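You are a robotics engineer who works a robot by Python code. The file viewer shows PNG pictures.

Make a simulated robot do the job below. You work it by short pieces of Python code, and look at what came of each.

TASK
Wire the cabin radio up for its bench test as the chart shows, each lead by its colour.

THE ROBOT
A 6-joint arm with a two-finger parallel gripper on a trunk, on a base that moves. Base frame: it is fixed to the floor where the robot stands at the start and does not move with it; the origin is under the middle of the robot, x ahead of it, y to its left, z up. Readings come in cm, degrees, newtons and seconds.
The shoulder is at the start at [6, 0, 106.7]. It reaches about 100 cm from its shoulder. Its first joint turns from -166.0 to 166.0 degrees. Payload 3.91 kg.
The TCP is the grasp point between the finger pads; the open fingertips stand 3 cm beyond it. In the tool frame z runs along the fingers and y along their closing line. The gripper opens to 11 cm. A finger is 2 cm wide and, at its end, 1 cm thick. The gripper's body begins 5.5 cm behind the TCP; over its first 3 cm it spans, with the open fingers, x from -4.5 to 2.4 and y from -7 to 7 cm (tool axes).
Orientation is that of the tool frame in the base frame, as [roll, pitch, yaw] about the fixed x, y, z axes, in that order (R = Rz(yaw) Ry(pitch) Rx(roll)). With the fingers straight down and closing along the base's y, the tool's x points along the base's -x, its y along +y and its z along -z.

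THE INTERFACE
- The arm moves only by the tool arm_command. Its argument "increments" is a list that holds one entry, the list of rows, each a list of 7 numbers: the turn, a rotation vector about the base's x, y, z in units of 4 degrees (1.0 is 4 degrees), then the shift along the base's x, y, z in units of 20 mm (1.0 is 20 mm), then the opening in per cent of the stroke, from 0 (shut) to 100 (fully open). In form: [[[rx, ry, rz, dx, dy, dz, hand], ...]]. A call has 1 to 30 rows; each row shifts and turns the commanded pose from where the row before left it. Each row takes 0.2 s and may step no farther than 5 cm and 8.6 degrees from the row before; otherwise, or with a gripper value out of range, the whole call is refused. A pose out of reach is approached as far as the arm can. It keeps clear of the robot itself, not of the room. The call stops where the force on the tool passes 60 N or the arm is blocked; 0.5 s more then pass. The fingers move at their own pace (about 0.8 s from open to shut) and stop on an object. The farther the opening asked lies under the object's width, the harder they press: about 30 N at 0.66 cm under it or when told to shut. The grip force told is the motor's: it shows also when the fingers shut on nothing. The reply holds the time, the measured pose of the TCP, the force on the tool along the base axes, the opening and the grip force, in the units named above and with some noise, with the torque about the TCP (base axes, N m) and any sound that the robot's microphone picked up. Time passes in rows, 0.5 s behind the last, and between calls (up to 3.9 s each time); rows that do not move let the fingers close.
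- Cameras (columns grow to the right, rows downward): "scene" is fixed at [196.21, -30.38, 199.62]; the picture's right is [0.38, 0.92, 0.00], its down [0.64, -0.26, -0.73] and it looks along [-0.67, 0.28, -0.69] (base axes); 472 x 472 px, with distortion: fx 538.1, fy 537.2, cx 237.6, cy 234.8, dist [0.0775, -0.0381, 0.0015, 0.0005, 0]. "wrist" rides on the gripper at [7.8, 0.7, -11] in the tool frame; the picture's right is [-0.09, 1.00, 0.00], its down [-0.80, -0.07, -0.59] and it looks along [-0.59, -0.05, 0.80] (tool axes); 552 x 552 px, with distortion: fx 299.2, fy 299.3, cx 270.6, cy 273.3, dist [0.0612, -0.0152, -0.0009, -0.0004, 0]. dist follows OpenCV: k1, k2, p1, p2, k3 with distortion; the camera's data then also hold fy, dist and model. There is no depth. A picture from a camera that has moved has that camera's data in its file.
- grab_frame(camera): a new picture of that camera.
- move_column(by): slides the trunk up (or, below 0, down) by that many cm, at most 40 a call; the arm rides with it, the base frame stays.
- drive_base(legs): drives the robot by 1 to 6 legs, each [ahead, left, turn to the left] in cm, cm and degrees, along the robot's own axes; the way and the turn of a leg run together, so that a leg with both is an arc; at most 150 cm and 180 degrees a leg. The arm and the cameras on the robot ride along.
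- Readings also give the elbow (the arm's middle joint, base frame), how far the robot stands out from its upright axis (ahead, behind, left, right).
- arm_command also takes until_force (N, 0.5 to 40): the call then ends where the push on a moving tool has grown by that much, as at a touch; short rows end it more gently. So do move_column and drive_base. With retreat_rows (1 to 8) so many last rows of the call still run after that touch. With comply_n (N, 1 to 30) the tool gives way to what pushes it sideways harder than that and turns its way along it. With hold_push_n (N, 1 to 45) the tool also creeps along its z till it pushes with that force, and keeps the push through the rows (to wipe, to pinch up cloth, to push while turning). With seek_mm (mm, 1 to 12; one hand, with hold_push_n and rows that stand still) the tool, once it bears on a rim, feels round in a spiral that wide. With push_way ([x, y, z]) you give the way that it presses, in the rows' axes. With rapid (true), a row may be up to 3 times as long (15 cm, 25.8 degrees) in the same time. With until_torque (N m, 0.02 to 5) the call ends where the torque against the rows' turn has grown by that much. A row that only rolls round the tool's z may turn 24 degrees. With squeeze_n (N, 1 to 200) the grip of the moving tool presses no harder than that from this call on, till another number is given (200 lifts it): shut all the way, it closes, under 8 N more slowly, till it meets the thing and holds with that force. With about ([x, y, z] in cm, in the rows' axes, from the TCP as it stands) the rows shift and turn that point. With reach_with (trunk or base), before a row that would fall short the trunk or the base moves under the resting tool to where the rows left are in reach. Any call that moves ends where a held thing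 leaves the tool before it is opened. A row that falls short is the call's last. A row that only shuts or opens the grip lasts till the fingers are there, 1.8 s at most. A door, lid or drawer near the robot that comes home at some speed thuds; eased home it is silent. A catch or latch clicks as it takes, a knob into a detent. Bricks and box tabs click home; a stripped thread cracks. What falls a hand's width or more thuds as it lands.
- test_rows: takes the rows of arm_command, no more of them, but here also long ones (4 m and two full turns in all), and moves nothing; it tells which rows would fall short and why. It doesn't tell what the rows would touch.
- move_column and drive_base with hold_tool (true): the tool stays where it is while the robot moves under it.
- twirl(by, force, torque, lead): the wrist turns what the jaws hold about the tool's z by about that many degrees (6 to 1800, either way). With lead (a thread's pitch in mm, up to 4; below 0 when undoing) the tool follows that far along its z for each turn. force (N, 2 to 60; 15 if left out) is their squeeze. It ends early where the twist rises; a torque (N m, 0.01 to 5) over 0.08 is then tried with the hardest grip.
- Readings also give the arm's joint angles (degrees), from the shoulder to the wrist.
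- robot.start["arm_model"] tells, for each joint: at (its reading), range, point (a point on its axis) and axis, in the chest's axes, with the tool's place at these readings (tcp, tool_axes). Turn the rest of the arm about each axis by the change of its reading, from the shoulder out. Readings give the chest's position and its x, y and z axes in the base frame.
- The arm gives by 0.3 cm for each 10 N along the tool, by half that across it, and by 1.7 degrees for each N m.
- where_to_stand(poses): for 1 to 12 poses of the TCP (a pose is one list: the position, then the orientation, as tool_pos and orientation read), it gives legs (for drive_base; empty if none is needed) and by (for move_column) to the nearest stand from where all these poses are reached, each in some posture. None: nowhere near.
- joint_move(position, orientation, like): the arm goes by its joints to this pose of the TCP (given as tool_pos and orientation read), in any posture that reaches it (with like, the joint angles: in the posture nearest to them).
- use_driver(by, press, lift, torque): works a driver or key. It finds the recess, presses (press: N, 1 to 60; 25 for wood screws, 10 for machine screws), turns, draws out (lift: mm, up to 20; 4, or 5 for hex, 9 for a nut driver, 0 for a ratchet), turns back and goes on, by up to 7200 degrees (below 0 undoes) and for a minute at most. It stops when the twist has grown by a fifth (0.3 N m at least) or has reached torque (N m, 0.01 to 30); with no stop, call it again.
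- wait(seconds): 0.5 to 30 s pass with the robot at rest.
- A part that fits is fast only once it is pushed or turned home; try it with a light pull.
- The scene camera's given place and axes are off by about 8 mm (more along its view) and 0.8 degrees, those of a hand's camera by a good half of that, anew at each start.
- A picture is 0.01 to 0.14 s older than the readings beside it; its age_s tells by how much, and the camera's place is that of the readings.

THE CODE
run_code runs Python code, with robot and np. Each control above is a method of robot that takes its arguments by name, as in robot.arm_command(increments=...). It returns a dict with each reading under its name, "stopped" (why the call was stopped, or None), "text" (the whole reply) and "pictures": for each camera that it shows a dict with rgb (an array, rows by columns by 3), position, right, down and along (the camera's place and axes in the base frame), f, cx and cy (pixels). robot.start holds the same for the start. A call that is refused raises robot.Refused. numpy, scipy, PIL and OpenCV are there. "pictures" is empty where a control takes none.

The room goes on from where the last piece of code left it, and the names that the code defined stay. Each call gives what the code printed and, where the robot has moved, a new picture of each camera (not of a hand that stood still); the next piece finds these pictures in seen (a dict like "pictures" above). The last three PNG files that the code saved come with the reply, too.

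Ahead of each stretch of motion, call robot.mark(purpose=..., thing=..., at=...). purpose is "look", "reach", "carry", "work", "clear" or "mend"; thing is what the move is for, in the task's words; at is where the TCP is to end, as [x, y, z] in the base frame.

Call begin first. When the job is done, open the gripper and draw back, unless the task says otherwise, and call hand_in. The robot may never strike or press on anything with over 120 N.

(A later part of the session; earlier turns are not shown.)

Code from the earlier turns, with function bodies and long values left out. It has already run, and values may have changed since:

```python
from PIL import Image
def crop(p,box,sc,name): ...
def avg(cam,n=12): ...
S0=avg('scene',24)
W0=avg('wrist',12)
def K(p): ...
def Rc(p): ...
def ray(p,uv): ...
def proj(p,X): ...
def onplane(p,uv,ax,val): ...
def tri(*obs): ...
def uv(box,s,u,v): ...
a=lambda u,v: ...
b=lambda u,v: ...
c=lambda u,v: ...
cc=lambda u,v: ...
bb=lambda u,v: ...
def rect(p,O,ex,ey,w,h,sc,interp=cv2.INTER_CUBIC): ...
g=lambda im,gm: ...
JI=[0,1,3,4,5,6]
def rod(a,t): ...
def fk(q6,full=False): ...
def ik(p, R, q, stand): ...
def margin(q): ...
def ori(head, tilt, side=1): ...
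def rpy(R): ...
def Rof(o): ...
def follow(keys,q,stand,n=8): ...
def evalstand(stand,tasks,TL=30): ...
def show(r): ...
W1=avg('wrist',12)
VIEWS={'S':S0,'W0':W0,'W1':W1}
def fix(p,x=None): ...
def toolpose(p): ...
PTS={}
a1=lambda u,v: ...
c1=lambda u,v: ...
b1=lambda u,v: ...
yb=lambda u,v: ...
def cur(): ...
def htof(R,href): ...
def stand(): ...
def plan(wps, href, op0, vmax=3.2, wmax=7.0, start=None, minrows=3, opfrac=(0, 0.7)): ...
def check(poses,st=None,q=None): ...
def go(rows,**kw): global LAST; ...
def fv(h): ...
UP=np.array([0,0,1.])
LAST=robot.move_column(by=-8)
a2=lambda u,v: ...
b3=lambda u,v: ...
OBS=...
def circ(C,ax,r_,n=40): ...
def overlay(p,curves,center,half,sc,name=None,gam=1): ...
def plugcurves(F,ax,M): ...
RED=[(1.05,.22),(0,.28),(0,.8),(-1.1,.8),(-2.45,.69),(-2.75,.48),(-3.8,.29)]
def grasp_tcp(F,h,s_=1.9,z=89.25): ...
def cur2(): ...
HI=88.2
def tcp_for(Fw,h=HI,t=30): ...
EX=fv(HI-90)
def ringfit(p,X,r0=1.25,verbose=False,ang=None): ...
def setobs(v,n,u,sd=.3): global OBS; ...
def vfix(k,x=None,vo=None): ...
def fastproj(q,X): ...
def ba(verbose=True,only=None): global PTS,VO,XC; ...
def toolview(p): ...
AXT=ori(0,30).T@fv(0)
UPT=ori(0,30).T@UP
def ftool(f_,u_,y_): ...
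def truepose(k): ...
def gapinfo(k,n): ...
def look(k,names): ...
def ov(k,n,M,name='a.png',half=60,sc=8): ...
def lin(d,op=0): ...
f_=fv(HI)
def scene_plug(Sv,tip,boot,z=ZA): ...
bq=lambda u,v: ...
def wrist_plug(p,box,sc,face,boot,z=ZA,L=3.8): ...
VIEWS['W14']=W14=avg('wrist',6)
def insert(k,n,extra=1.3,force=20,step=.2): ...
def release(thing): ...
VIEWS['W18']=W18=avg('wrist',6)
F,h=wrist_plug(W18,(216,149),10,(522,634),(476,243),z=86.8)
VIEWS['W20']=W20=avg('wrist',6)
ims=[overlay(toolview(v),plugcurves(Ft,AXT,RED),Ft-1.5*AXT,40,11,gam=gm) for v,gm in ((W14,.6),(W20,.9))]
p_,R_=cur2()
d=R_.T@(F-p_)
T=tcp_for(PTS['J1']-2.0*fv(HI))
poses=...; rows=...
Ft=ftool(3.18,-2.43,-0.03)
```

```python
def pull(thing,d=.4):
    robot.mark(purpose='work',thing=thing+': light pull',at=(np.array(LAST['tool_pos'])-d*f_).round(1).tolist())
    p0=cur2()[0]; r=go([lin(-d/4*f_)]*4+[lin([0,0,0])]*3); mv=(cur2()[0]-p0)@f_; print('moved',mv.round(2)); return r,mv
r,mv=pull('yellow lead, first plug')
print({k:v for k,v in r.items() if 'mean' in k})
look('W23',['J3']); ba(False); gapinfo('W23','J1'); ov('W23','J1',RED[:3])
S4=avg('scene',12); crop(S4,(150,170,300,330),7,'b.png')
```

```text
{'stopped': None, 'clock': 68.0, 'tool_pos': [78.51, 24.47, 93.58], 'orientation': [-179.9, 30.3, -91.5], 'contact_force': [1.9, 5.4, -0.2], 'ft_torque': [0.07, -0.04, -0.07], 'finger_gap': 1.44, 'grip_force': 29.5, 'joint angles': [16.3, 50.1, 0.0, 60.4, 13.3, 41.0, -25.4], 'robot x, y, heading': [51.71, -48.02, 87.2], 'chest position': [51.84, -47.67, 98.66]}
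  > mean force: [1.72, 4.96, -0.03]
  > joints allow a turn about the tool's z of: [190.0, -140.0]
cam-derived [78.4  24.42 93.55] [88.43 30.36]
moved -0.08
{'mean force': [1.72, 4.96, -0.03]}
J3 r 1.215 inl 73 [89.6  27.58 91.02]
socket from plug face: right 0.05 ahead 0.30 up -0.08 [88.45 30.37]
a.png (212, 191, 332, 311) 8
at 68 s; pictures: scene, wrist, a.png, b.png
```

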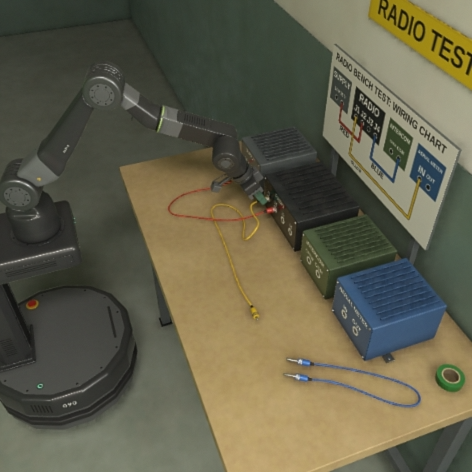

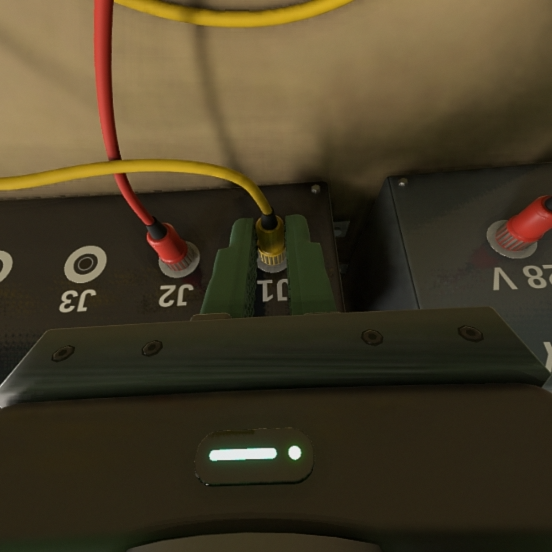

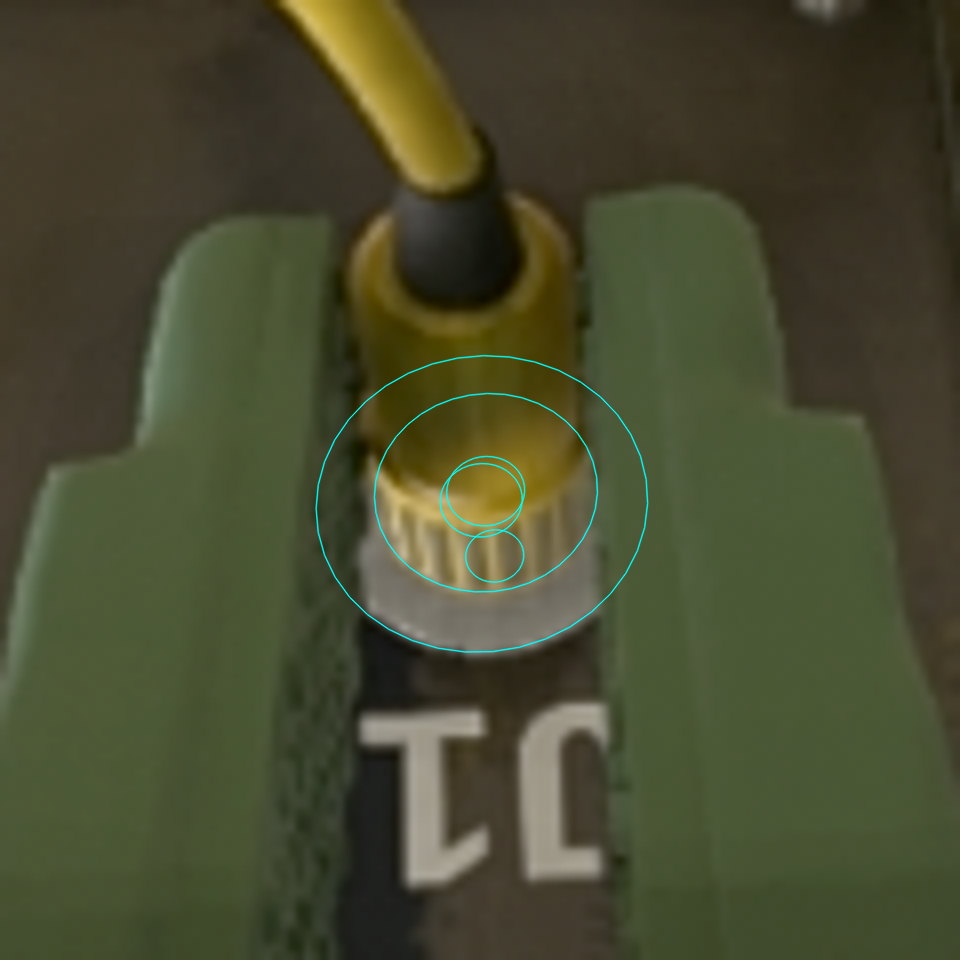

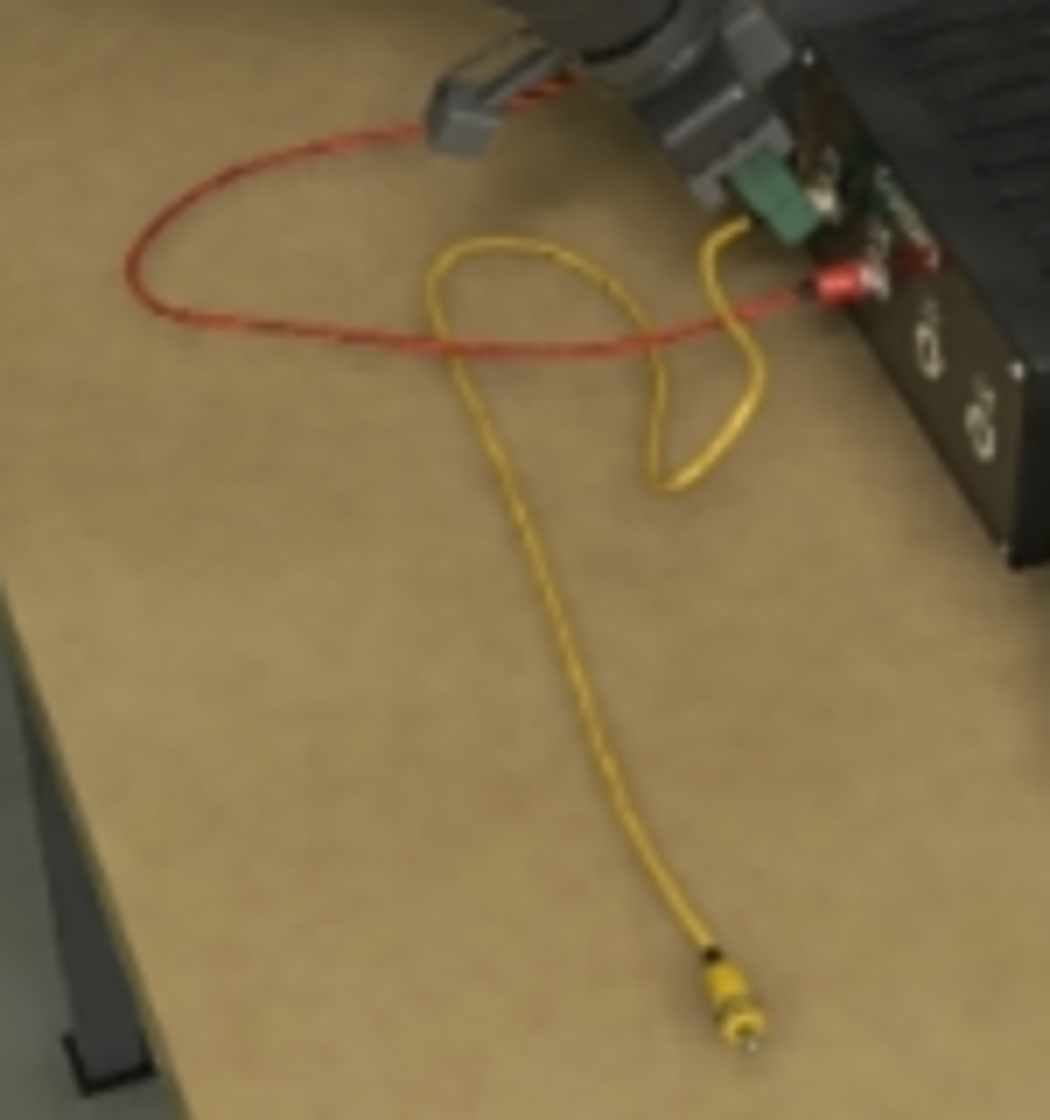

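```python
release('yellow lead, first plug')
VIEWS['W24']=W24=avg('wrist',6); crop(g(W24['rgb'],.7),(60,130,420,320),3.5,'b.png')
b_,h=scene_plug(W18,uv((180,160),1,28.5,53.5),uv((180,160),1,20,20),86.8)
h=-4.; F=np.array([112.75,7.2,86.8])+3.8*fv(h); Tg=grasp_tcp(F,h,s_=2.05,z=89.3); pre=Tg-7*ori(h,30)[:,2]; print(Tg,pre)
rows,poses=plan([((88,13.5,100.5),60,30,29),((103,8.5,98.5),14,30,29),(pre,h,30,29)],88,29,start=cur2()); q=check(poses)
robot.mark(purpose='reach',thing='yellow lead, second plug',at=Tg.round(1).tolist())
go(rows)
VIEWS['W25']=W25=avg('wrist',6)
overlay(W25,plugcurves(F,fv(h),RED),F-1.5*fv(h),50,10,'a.png',.8)
tB=[((113.5,7.2,89.3),-4),((127.5,23.5,93.6),88),((135,14,89.3),235),((138.5,11.5,89.3),235),((113,24,93.6),88),((95,24.4,93.6),88)]
for x in (118,122,126): print(x,evalstand((x,-48,98.8,87.2),tB))
q=np.array(LAST['joint angles'])[JI]
for x in np.linspace(52,122,8): q,e=ik(pre,ori(h,30),q,(x,-47.7,98.8,87.2)); print(x,q.round(),round(e,2))
```

```text
{'stopped': None, 'clock': 70.7, 'tool_pos': [78.32, 21.7, 97.81], 'orientation': [179.8, 29.8, -92.1], 'contact_force': [-0.4, 0.2, -0.2], 'ft_torque': [0.01, 0.0, 0.01], 'finger_gap': 3.16, 'grip_force': 0.1, 'joint angles': [17.0, 44.5, 0.0, 63.3, 12.7, 44.3, -24.6], 'robot x, y, heading': [51.71, -48.03, 87.2], 'chest position': [51.66, -47.62, 98.67]}
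  > joints allow a turn about the tool's z of: [190.0, -140.0]
cam-derived [78.29 21.67 97.92] [88.04 29.84]
tip [116.25   6.85  86.8 ] boot [112.96   7.45  86.8 ] len 3.34 head -10.3
[113.5    7.15  89.3 ] [110.01   7.39  95.36]
rows 15 end q [ 36.  60.  46. -28.  59.  66.] err 0.0 margin 43.7 minJ6 39.7 maxstep 8.3
{'stopped': None, 'clock': 74.7, 'tool_pos': [110.16, 7.49, 95.44], 'orientation': [-179.9, 29.9, 176.3], 'contact_force': [0.5, 0.6, 0.7], 'ft_torque': [0.0, -0.01, -0.01], 'finger_gap': 3.16, 'grip_force': 0.0, 'joint angles': [36.2, 59.7, 0.0, 45.4, -28.3, 59.8, 66.0], 'robot x, y, heading': [51.71, -48.03, 87.2], 'chest position': [51.82, -47.6, 98.58]}
  > joints allow a turn about the tool's z of: [100.0, -230.0]
cam-derived [110.05   7.54  95.55] [-3.74 30.09]
a.png (219, 134, 319, 234) 10
118 (np.float64(0.0), np.float64(8.9), np.float64(28.1), np.float64(45.5), [[-26, 45, 88, -29, 65, 134], [0, 44, 74, 1, 31, -1], [11, 62, 46, 11, 101, -160], [15, 60, 49, 9, 100, -163], [-15, 45, 76, -14, 30, 24], [-31, 50, 67, -24, 38, 46]])
122 (np.float64(0.01), np.float64(11.7), np.float64(28.1), np.float64(48.7), [[-30, 46, 85, -28, 68, 136], [-4, 44, 76, -4, 30, 6], [8, 60, 49, 12, 99, -157], [11, 58, 52, 10, 97, -160], [-19, 45, 76, -17, 31, 31], [-34, 52, 64, -25, 41, 49]])
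126 (np.float64(0.01), np.float64(14.5), np.float64(28.0), np.float64(51.1), [[-34, 47, 82, -26, 71, 138], [-9, 44, 77, -8, 30, 13], [5, 59, 51, 14, 97, -154], [8, 57, 55, 12, 96, -157], [-23, 46, 75, -20, 33, 36], [-37, 55, 59, -25, 44, 51]])
52.0 [ 36.  60.  46. -29.  59.  67.] 0.0
62.0 [ 29.  51.  64. -33.  54.  79.] 0.0
72.0 [ 21.  45.  77. -36.  53.  91.] 0.0
82.0 [ 11.  40.  85. -37.  55. 102.] 0.0
92.0 [ -0.  38.  90. -36.  59. 112.] 0.0
102.0 [-12.  37.  90. -33.  64. 121.] 0.0
112.0 [-23.  39.  87. -29.  70. 128.] 0.0
122.0 [-33.  42.  80. -25.  77. 134.] 0.0
at 75 s; pictures: scene, wrist, b.png, a.png
```

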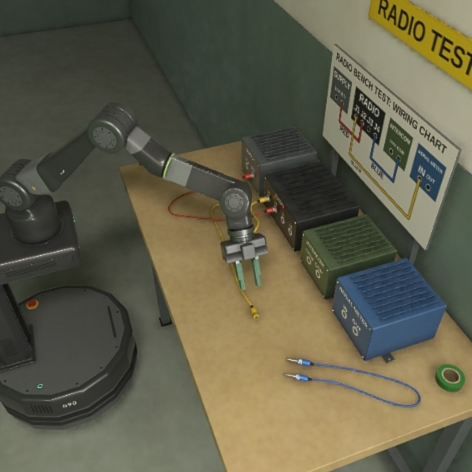

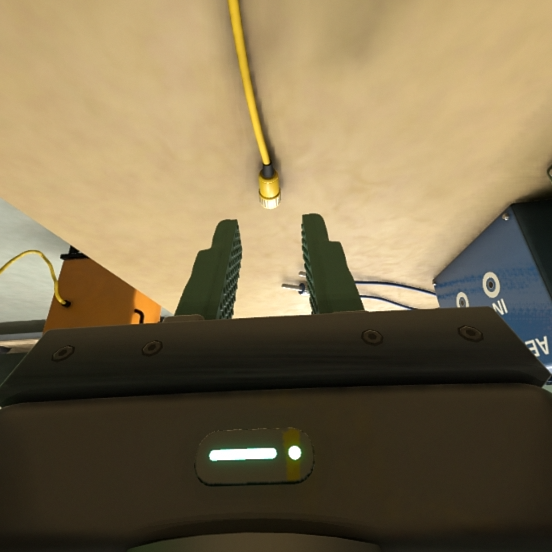

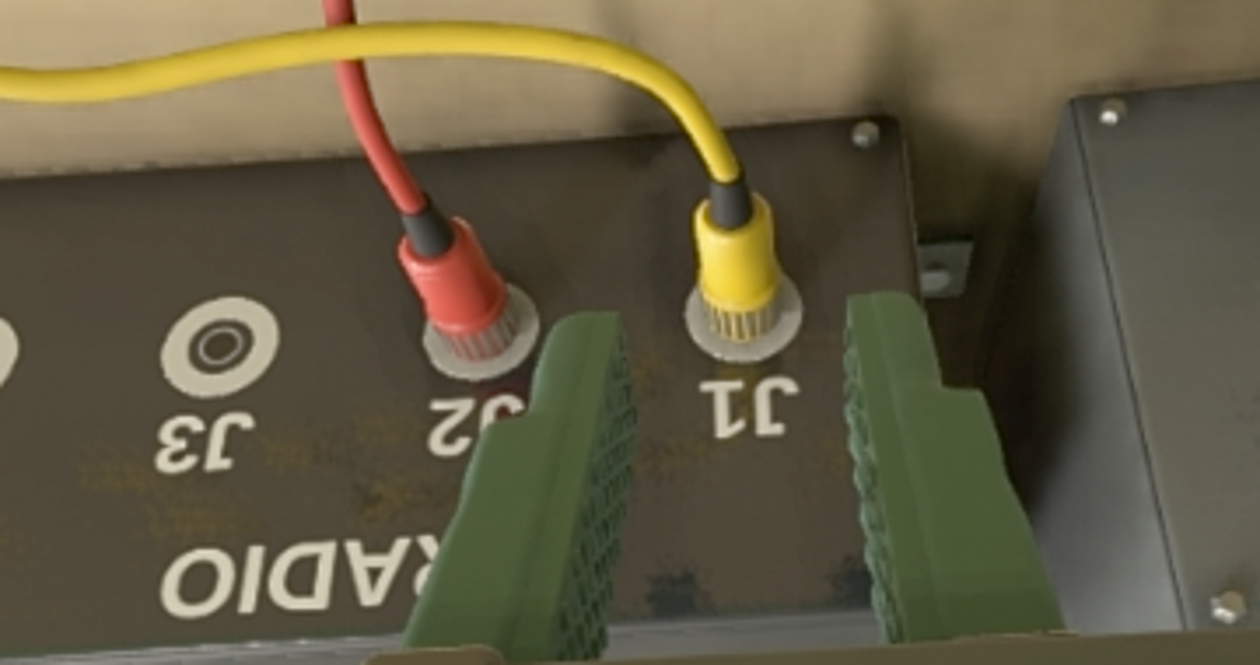

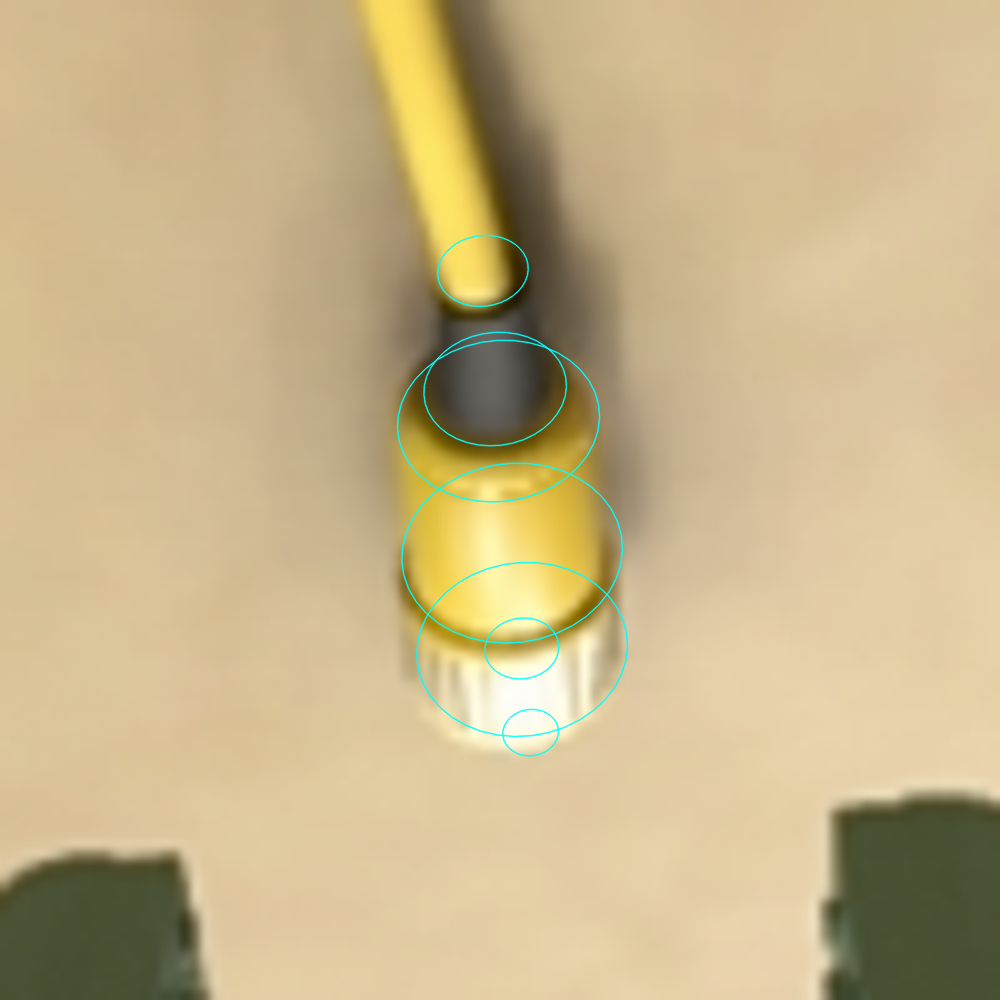

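```python
for u in [(72,255),(62,257),(90,258),(65,303),(30,252),(0,270),(0,200)]: print(u,onplane(fix(W25),u,2,0),onplane(fix(W25),u,2,30))
for u in [(100,318),(140,320),(235,318),(300,314)]: print('W0',u,onplane(fix(W0),u,2,0))
crop(W25,(0,190,200,360),6,'a.png'); crop(W1,(0,0,300,130),4,'b.png')
for u in [(0,0),(0,80),(60,0),(0,40)]: print('W1',u,onplane(fix(W1),u,2,0))
```

```text
(72, 255) [ 267.62 -150.21    0.  ] [ 217.34 -102.99   30.  ]
(62, 257) [ 269.14 -158.75    0.  ] [ 218.41 -108.99   30.  ]
(90, 258) [ 273.89 -141.75    0.  ] [221.76 -97.03  30.  ]
(65, 303) [ 358.01 -228.76    0.  ] [ 280.93 -158.24   30.  ]
(30, 252) [ 259.02 -172.9     0.  ] [ 211.3  -118.94   30.  ]
(0, 270) [ 280.17 -216.21    0.  ] [ 226.17 -149.41   30.  ]
(0, 200) [ 208.02 -141.03    0.  ] [175.42 -96.53  30.  ]
W0 (100, 318) [ 161.9  -140.44    0.  ]
W0 (140, 320) [ 165.59 -116.8     0.  ]
W0 (235, 318) [168.47 -57.25   0.  ]
W0 (300, 314) [167.95 -16.33   0.  ]
W1 (0, 0) [163.76 -34.82   0.  ]
W1 (0, 80) [178.26 -14.67   0.  ]
W1 (60, 0) [144.53 -32.74   0.  ]
W1 (0, 40) [170.55 -25.37   0.  ]
at 75 s; pictures: a.png, b.png
```

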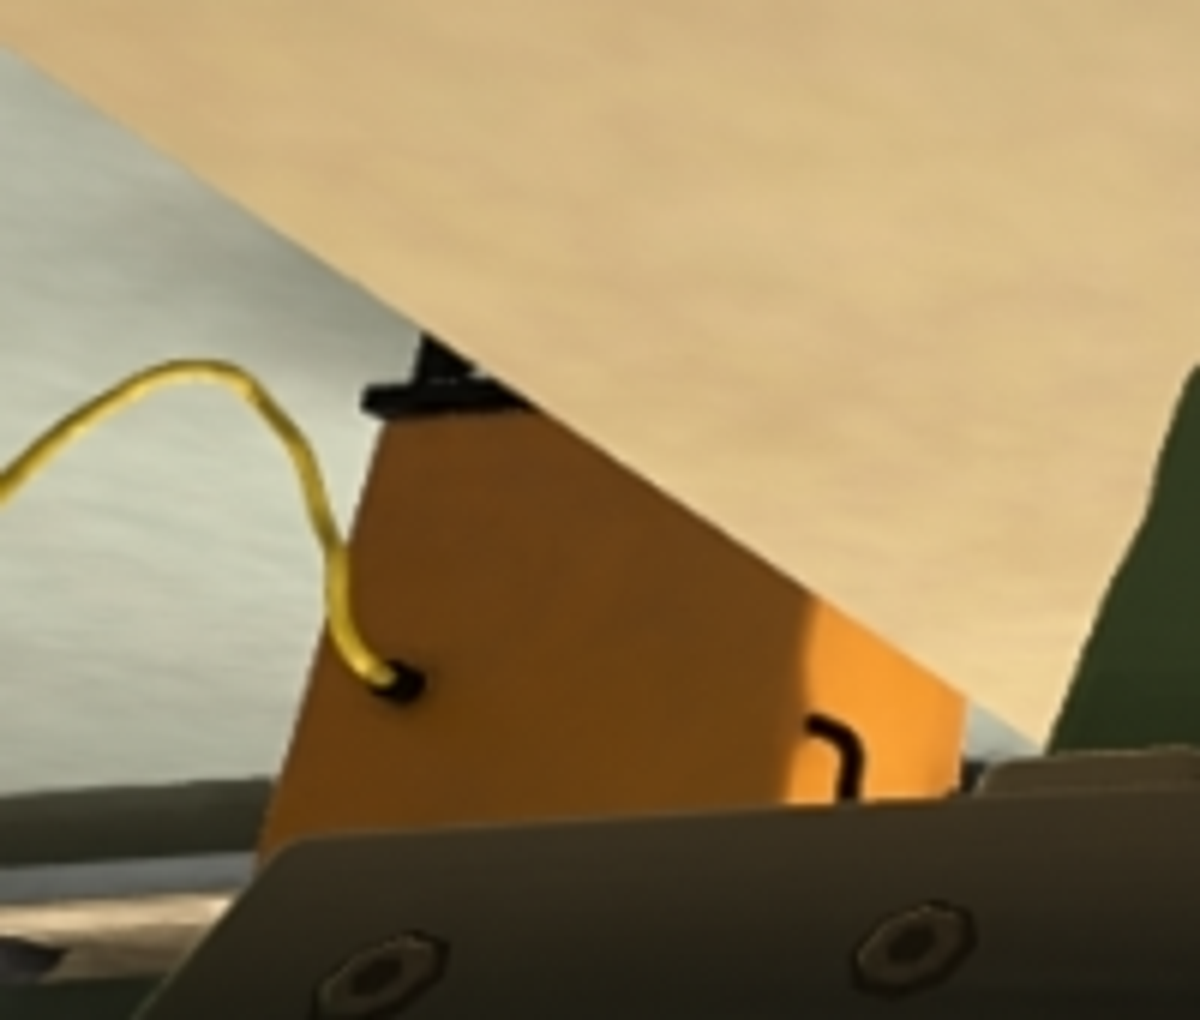

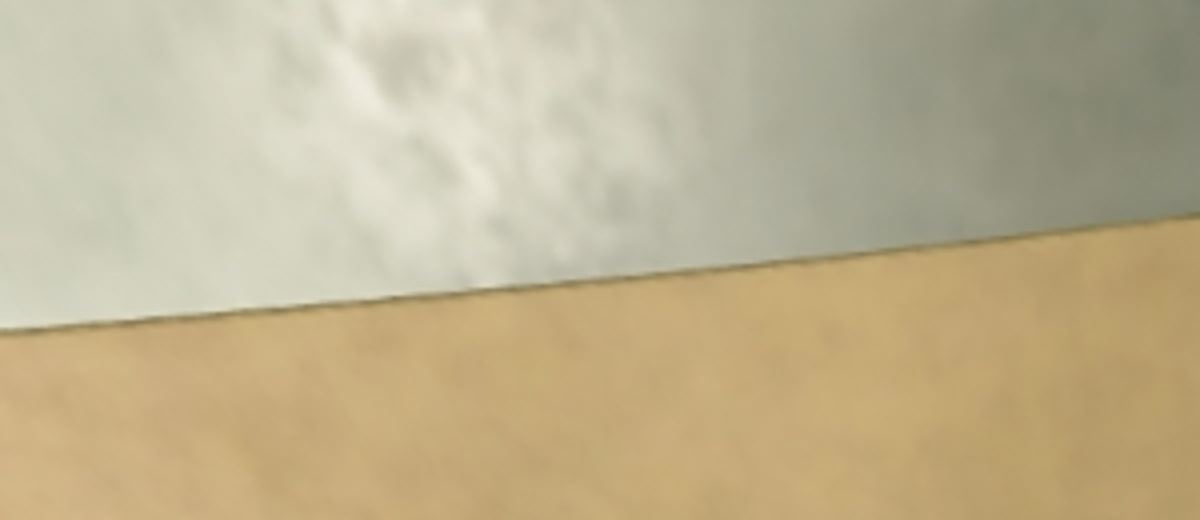

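```python
robot.mark(purpose='reach',thing='yellow lead, second plug',at=Tg.round(1).tolist())
LAST=robot.drive_base(legs=[[2.9,-70.2,0]],hold_tool=True); show(LAST); print(cur()[0],htof(cur()[1],0))
VIEWS['W26']=W26=avg('wrist',6)
overlay(W26,plugcurves(F,fv(h),RED),F-1.5*fv(h),50,10,'a.png',.8);
```

```text
{'stopped': None, 'clock': 89.0, 'tool_pos': [108.45, 7.67, 95.57], 'orientation': [-179.9, 30.0, 176.4], 'contact_force': [0.3, -0.8, -0.4], 'ft_torque': [0.0, 0.0, -0.02], 'finger_gap': 3.16, 'grip_force': 0.1, 'joint angles': [-32.9, 42.3, 0.0, 78.7, -25.0, 78.1, 133.3], 'robot x, y, heading': [120.92, -48.26, 87.2], 'chest position': [120.46, -48.2, 98.67]}
[108.36   7.76  95.65] (np.float64(-3.687986055288286), np.float64(30.176479399372457))
a.png (219, 148, 319, 248) 10
at 89 s; pictures: scene, wrist, a.png
```

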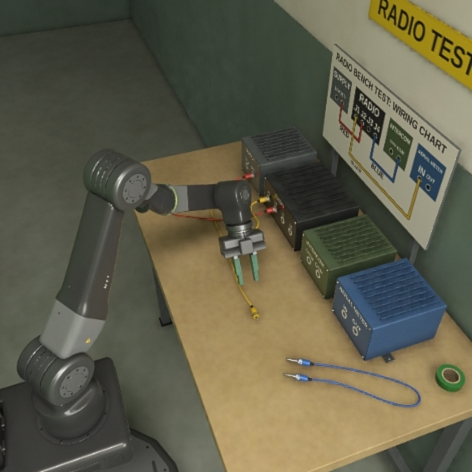

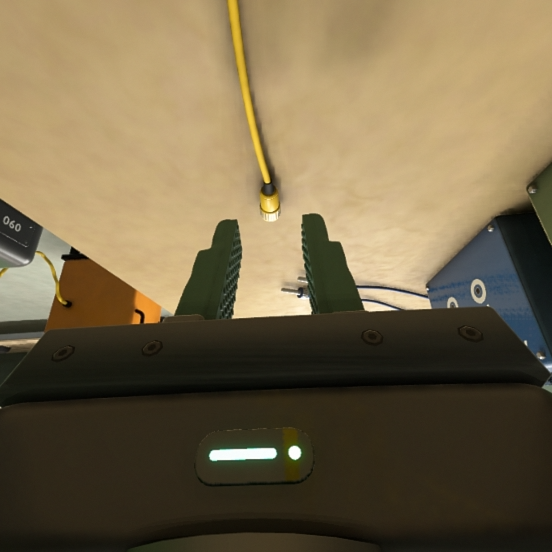

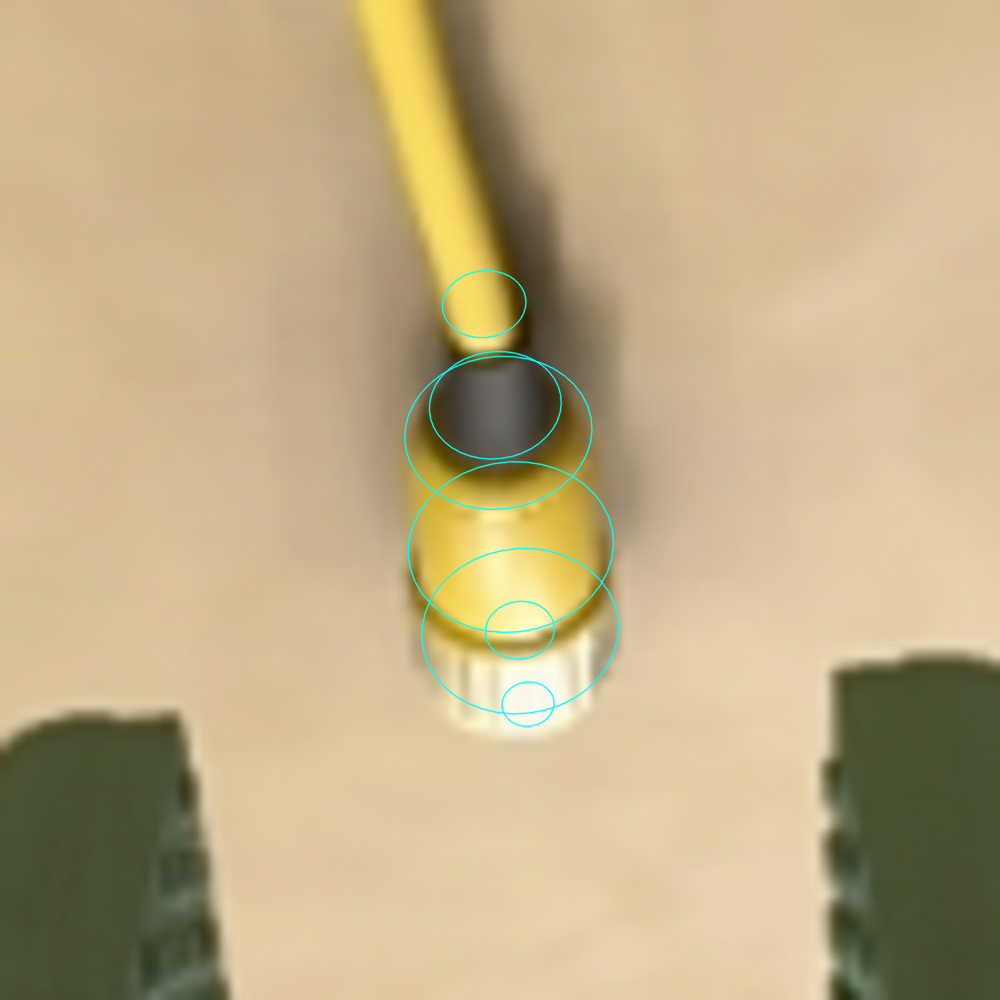

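```python
F1,h1=wrist_plug(W25,(219,134),10,(514,660),(480,282),z=86.8); F2,h2=wrist_plug(W26,(219,148),10,(514,654),(484,332),z=86.8)
F=(F1+F2)/2; h=(h1+h2)/2
Tg=grasp_tcp(F,h,s_=2.05,z=89.28); print(Tg)
rows,poses=plan([(Tg-2.5*ori(h,30)[:,2],h,30,29),(Tg,h,30,29)],h,29,vmax=1.5,start=cur2()); check(poses)
go(rows,until_force=4)
VIEWS['W27']=W27=avg('wrist',6)
overlay(toolview(W27),plugcurves(ftool(3.13,-2.54,-0.01),AXT,RED),Ft-1.5*AXT,60,8,'b.png',.8);
p_,R_=cur2(); d=R_.T@(F-p_); print(d@AXT,d@UPT,d[1])
```

```text
face [116.67   6.86  86.8 ] boot [112.84   7.17  86.8 ] len 3.84 head -4.6
face [116.86   6.84  86.8 ] boot [113.03   7.16  86.8 ] len 3.84 head -4.7
[113.7    7.1   89.28]
rows 8 end q [-28.  45.  86. -28.  67. 135.] err 0.0 margin 36.8 minJ6 67.0 maxstep 1.8
{'stopped': None, 'clock': 93.3, 'tool_pos': [113.9, 7.17, 89.23], 'orientation': [-179.5, 30.0, 175.4], 'contact_force': [-0.2, 0.2, 0.1], 'ft_torque': [0.04, 0.0, 0.0], 'finger_gap': 3.16, 'grip_force': 0.1, 'joint angles': [-27.7, 45.3, 0.0, 86.6, -28.1, 67.0, 135.2], 'robot x, y, heading': [120.92, -48.26, 87.2], 'chest position': [120.48, -48.19, 98.67]}
  > joints allow a turn about the tool's z of: [30.0, -300.0]
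cam-derived [113.83   7.11  89.23] [-4.79 30.3 ]
b.png (210, 178, 330, 298) 8
2.8867910318066623 -2.4399881950285396 -0.02855212626251283
at 93 s; pictures: scene, wrist, b.png
```

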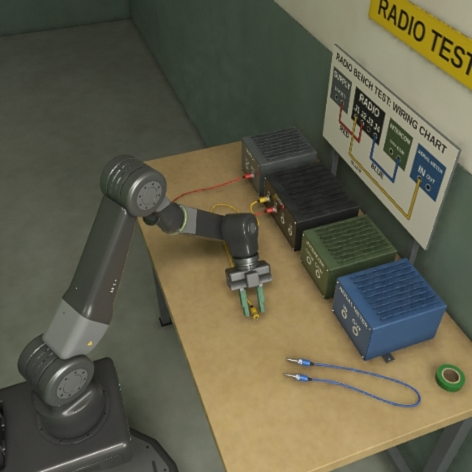

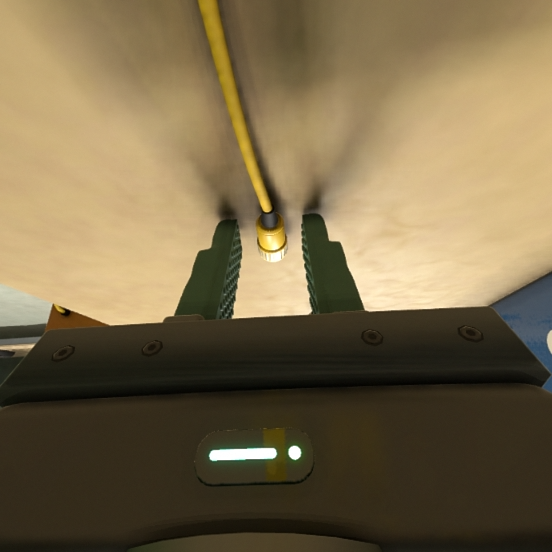

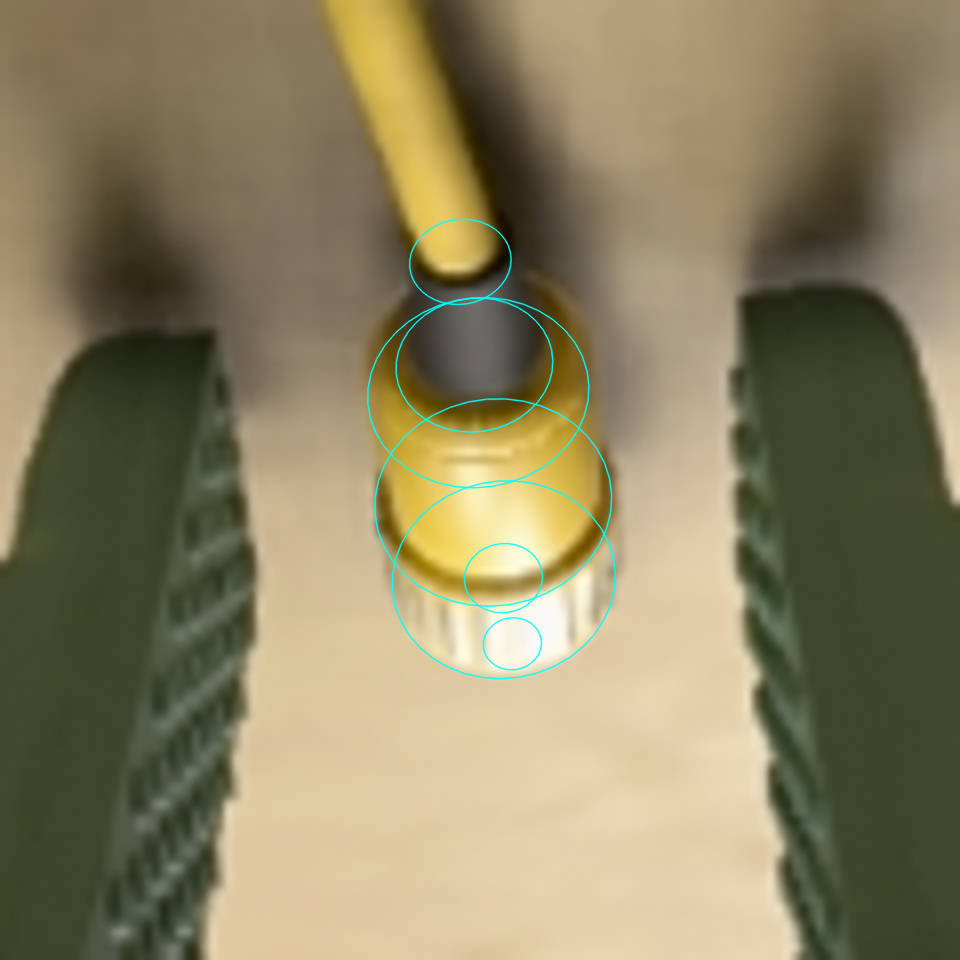

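```python
go([lin(-.08*fv(h),24),lin([0,0,0]),lin([0,0,0])])
VIEWS['W28']=W28=avg('wrist',6)
Ft=ftool(3.13,-2.54,-0.01)
ims=[overlay(toolview(v),plugcurves(Ft,AXT,RED),Ft-1.5*AXT,40,11,gam=gm) for v,gm in ((W20,.9),(W28,.9))]
Image.fromarray(np.hstack(ims)).save('a.png')
setobs('S','in',bb(538,897),.5); setobs('S','out',bb(587,972),.5); setobs('S','int2',bb(418,717),.5)
Xin=tri((fix(S0),bb(538,897)),(fix(W25),(491,285)),(fix(W26),(478,292))); print(Xin)
for v in ('W25','W26'): setobs(v,'in',ringfit(VIEWS[v],Xin[0],r0=1.2,verbose=True),.4)
setobs('W1','in',(49,315),1.5); setobs('W1','out',ringfit(W1,Xin[0]+5.5*EX,r0=1.2,verbose=True),.5)
OBS=[o for o in OBS if not(o[0]=='W1' and o[1]=='in')]
ba(only=['in','out','crew'])
crop(W25,(430,240,552,370),7,'b.png')
```

```text
{'stopped': None, 'clock': 94.5, 'tool_pos': [113.83, 7.04, 89.17], 'orientation': [180.0, 29.8, 175.3], 'contact_force': [0.6, -0.4, 0.6], 'ft_torque': [-0.03, 0.02, 0.0], 'finger_gap': 1.46, 'grip_force': 29.9, 'joint angles': [-27.8, 45.1, 0.0, 86.9, -28.0, 66.6, 135.5], 'robot x, y, heading': [120.92, -48.26, 87.2], 'chest position': [120.47, -48.19, 98.67]}
  > mean force: [0.64, -0.15, 0.02]
  > joints allow a turn about the tool's z of: [30.0, -300.0]
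cam-derived [113.74   7.1   89.26] [-4.75 30.01]
(array([127.79,  26.28,  91.19]), [array([-0.,  0.]), array([-0.2,  1.2]), array([ 0.4, -1. ])])
r 1.224 inl 73 [127.76  26.28  91.02]
r 1.225 inl 71 [127.89  26.28  91.13]
r 1.23 inl 43 [133.12  26.11  90.8 ]
wrist [ 0.02  0.14  0.17  0.16  0.08 -0.71] sd [0.03 0.04 0.05 0.12 0.09 0.08] 
scene [-0.19  0.2  -0.04  0.02 -0.18  0.21]
crew [107.49  26.87  91.17] sd [0.12 0.16 0.16] S[-0.4  0.5] W1[0.1 0.2]
in [127.64  26.23  91.09] sd [0.16 0.11 0.09] S[-0.4 -0.1] W25[0.1 0.1] W26[ 0.2 -0.4]
out [133.13  26.06  91.09] sd [0.16 0.11 0.09] S[0.  0.1] W1[-0.8  0.1]
fingers [ 0.1 -0.5  1.   1.7 -0.7  0.1 -0.5  1.2  2.2 -0.3 -2.1 -0.4  2.  -0.1
 -2.2 -0.4]
{'W6': array([ 0.05,  0.01, -0.06, -0.02,  0.04, -0.03]), 'W7': array([-0.04, -0.04, -0.04, -0.01,  0.05, -0.01]), 'W8': array([-0.03, -0.14, -0.01, -0.02, -0.02, -0.02]), 'W9': array([ 0.04,  0.02,  0.03,  0.01, -0.04,  0.01])}
at 95 s; pictures: scene, wrist, a.png, b.png
```

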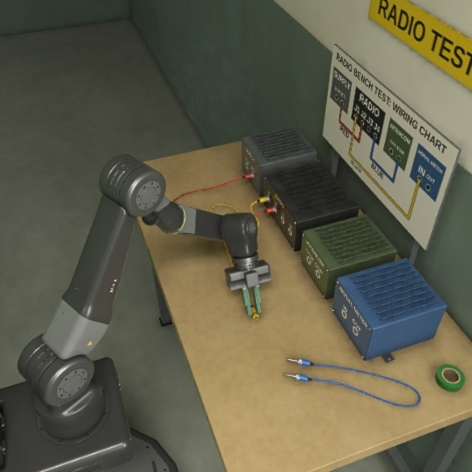

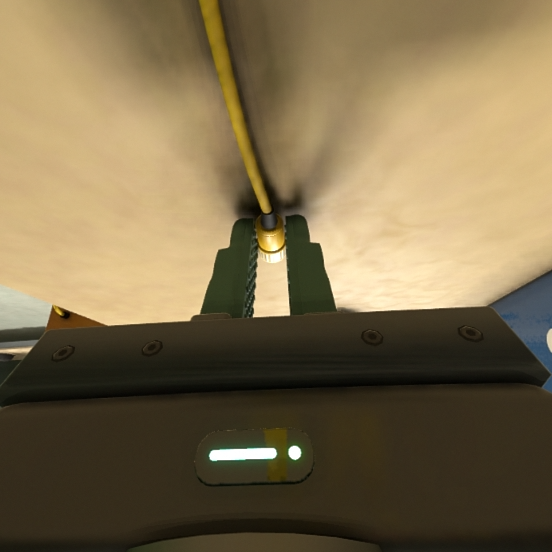

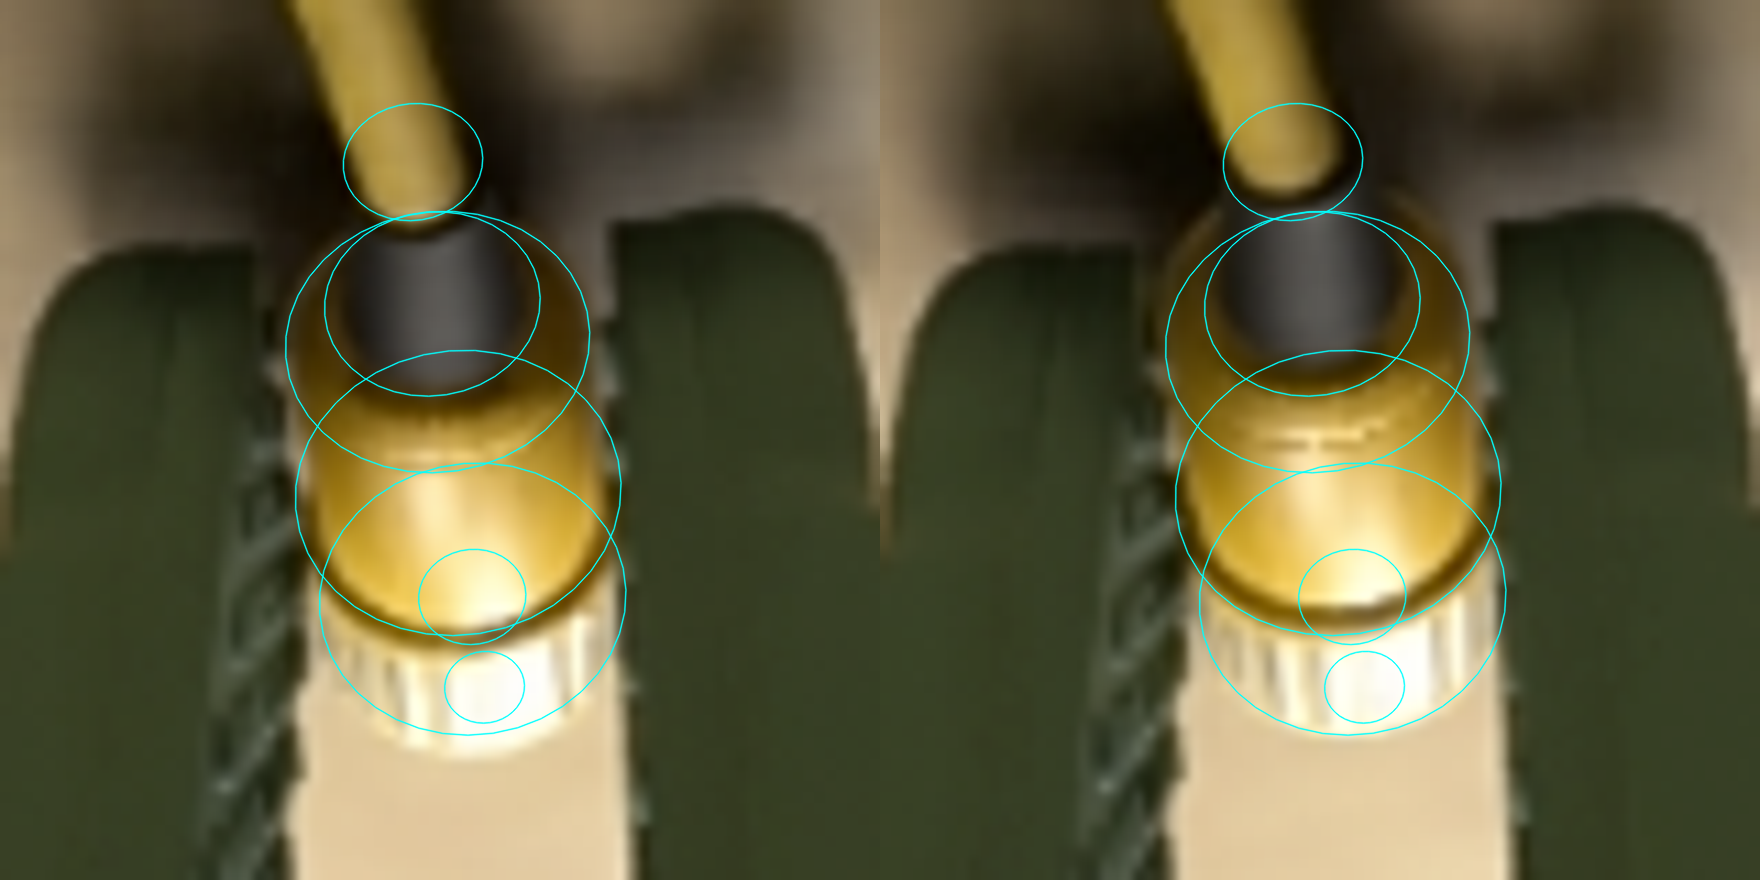

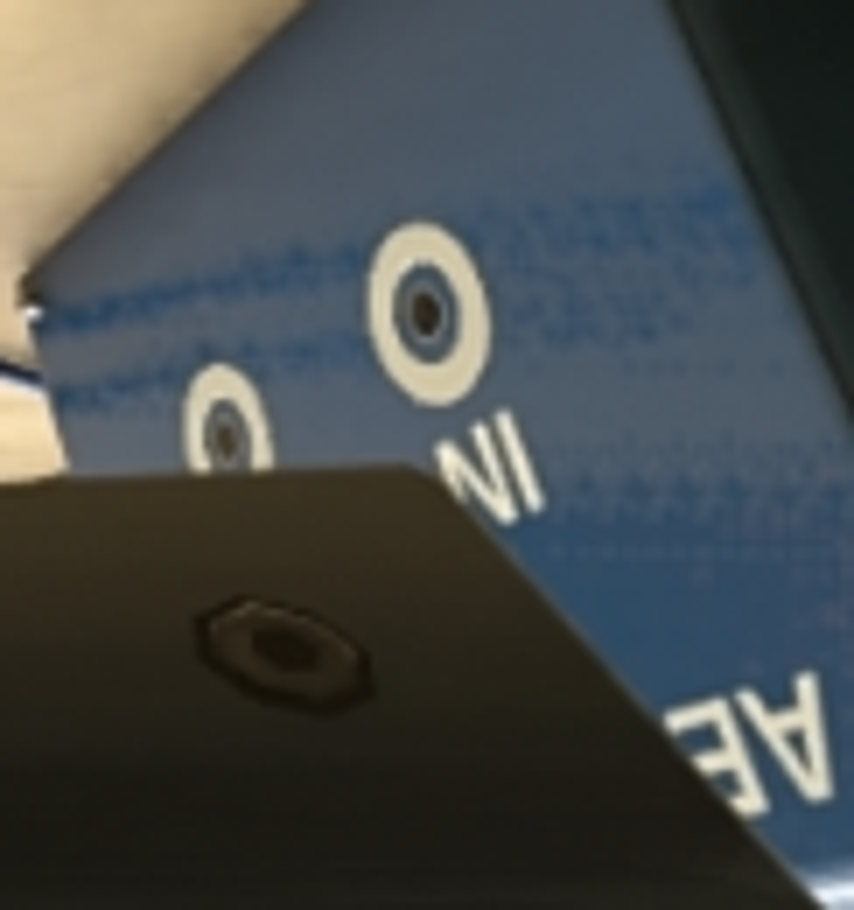

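```python
Ft=ftool(3.15,-2.53,-0.02); p_,R_=cur2()
T=tcp_for(PTS['in']-2.1*fv(HI)); print(T)
robot.mark(purpose='carry',thing='yellow lead, second plug to aerial meter IN',at=tcp_for(PTS['in']).round(1).tolist())
rows,poses=plan([(p_+[.7,.2,3.2],h+3,30,0),((124,11.5,94.3),52,30,0),(T-2.8*fv(HI),HI-2,30,0),(T,HI,30,0)],h,0,start=(p_,R_),vmax=2.8); check(poses)
go(rows)
def lookin(k,n,others):
    VIEWS[k]=avg('wrist',6)
    for o in others: print(o,end=' '); setobs(k,o,ringfit(VIEWS[k],PTS[o],r0=1.2,verbose=True))
    ba(False); p_,R_=truepose(k); pt_,Rt_=toolpose(VIEWS[k]); X=pt_+Rt_@(R_.T@(PTS[n]-p_))
    print(n,end=' '); setobs(k,n,ringfit(VIEWS[k],X,r0=1.2,verbose=True,ang=np.arange(55,126,4)),.6)
    ba(False); print(n,PTS[n]); gapinfo(k,n)
lookin('W29','in',['out']); ov('W29','in',RED[:3])
```

```text
[127.45  20.98  93.62]
rows 17 end q [-3. 42. 80. -2. 29.  3.] err 0.01 margin 38.0 minJ6 23.1 maxstep 17.6
{'stopped': None, 'clock': 98.5, 'tool_pos': [127.37, 20.98, 93.46], 'orientation': [179.8, 29.9, -92.1], 'contact_force': [-0.8, -1.9, 0.2], 'ft_torque': [0.01, 0.0, 0.01], 'finger_gap': 1.46, 'grip_force': 29.9, 'joint angles': [-3.0, 41.3, 0.0, 80.3, -2.1, 28.4, 4.0], 'robot x, y, heading': [120.92, -48.26, 87.2], 'chest position': [120.52, -48.07, 98.59]}
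  > joints allow a turn about the tool's z of: [170.0, -170.0]
cam-derived [127.28  20.96  93.45] [88.02 30.  ]
out r 1.21 inl 73 [133.05  26.07  91.02]
in r 1.214 inl 19 [127.53  26.19  91.03]
in [127.55  26.18  91.09]
socket from plug face: right 0.07 ahead 2.06 up 0.14 [88.01 30.01]
a.png (212, 190, 332, 310) 8
at 98 s; pictures: scene, wrist, a.png
```

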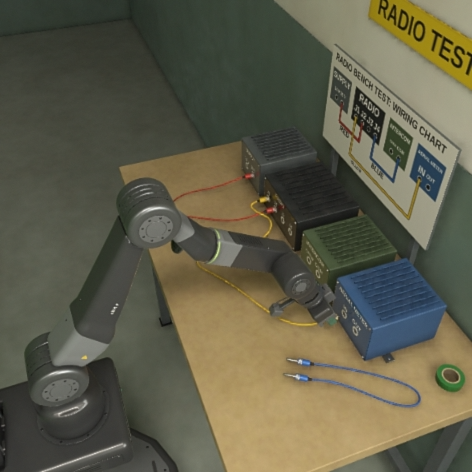

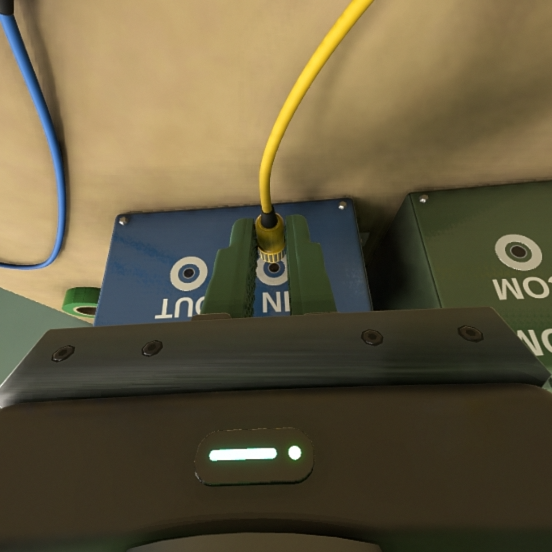

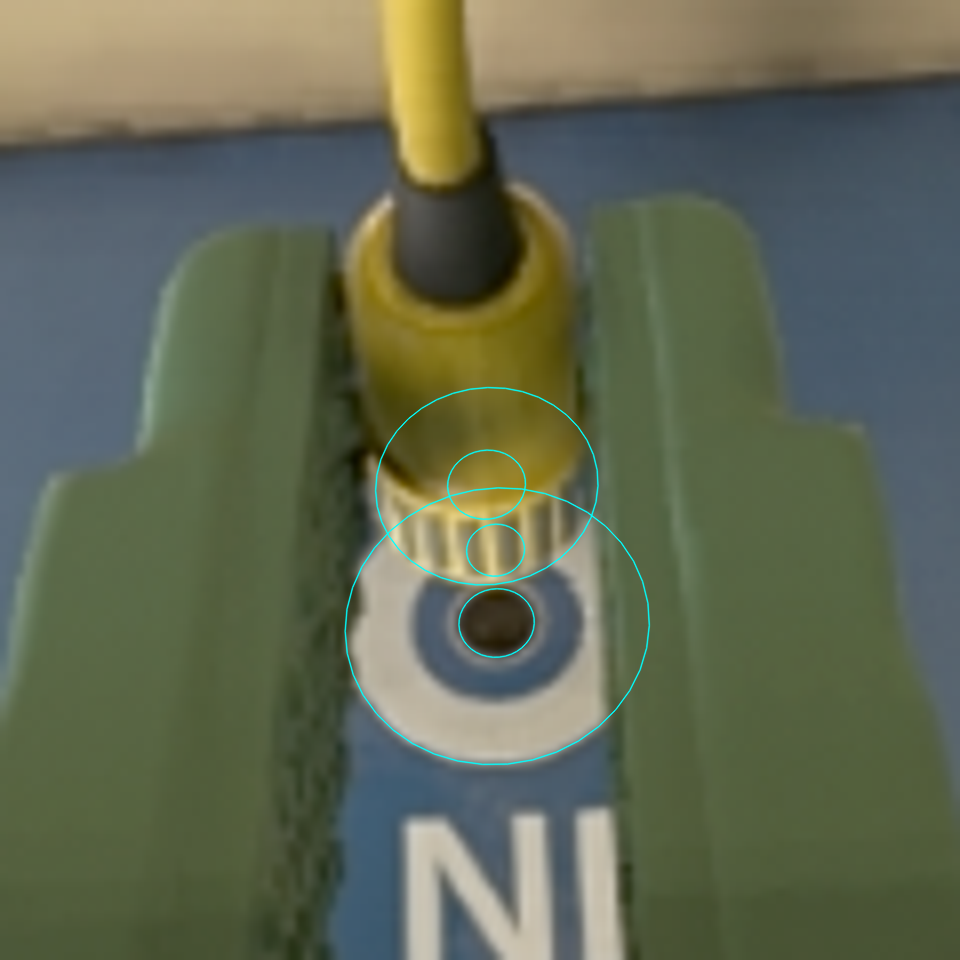

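```python
def insert(k,n,extra=1.4,force=20,step=.2,gain=.7):
    d=gapinfo(k,n); lat=(d-(d@f_)*f_)*gain; L=d@f_+extra; nn=int(np.ceil(L/step))
    rows=[lin(lat+step*f_)]+[lin(step*f_)]*(nn-1)
    return go(rows,until_force=force)
robot.mark(purpose='work',thing='yellow lead, second plug into aerial meter IN',at=tcp_for(PTS['in']).round(1).tolist())
setobs('W29','int2',ringfit(VIEWS['W29'],PTS['crew']+5.5*EX,r0=1.2,verbose=True))
insert('W29','in')
look('W30',['out']); ba(False); gapinfo('W30','in'); ov('W30','in',RED[:3])
```

```text
r 1.209 inl 73 [113.04  26.66  91.04]
socket from plug face: right 0.07 ahead 2.06 up 0.14 [88.01 30.01]
{'stopped': "stopped in row 17: the force on the tool changed by as much as was asked; the commanded pose now lies on the row's line, as far along as the tool got", 'clock': 102.4, 'tool_pos': [127.51, 23.18, 93.66], 'orientation': [179.6, 29.0, -91.8], 'contact_force': [-3.2, -5.2, 0.1], 'ft_torque': [-0.08, 0.08, 0.09], 'finger_gap': 1.46, 'grip_force': 29.6, 'joint angles': [-2.7, 43.7, 0.0, 75.1, -0.9, 32.1, 2.4], 'robot x, y, heading': [120.92, -48.24, 87.2], 'chest position': [120.5, -48.1, 98.59]}
  > joints allow a turn about the tool's z of: [170.0, -170.0]
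  > heard: snap
  > stopped in row 17: the force on the tool changed by as much as was asked; the commanded pose now lies on the row's line, as far along as the tool got
cam-derived [127.56  23.14  93.68] [88.36 29.07]
out r 1.209 inl 73 [133.16  26.01  91.1 ]
socket from plug face: right -0.00 ahead -0.07 up 0.00 [88.37 29.07]
a.png (212, 190, 332, 310) 8
at 102 s; pictures: scene, wrist, a.png
```

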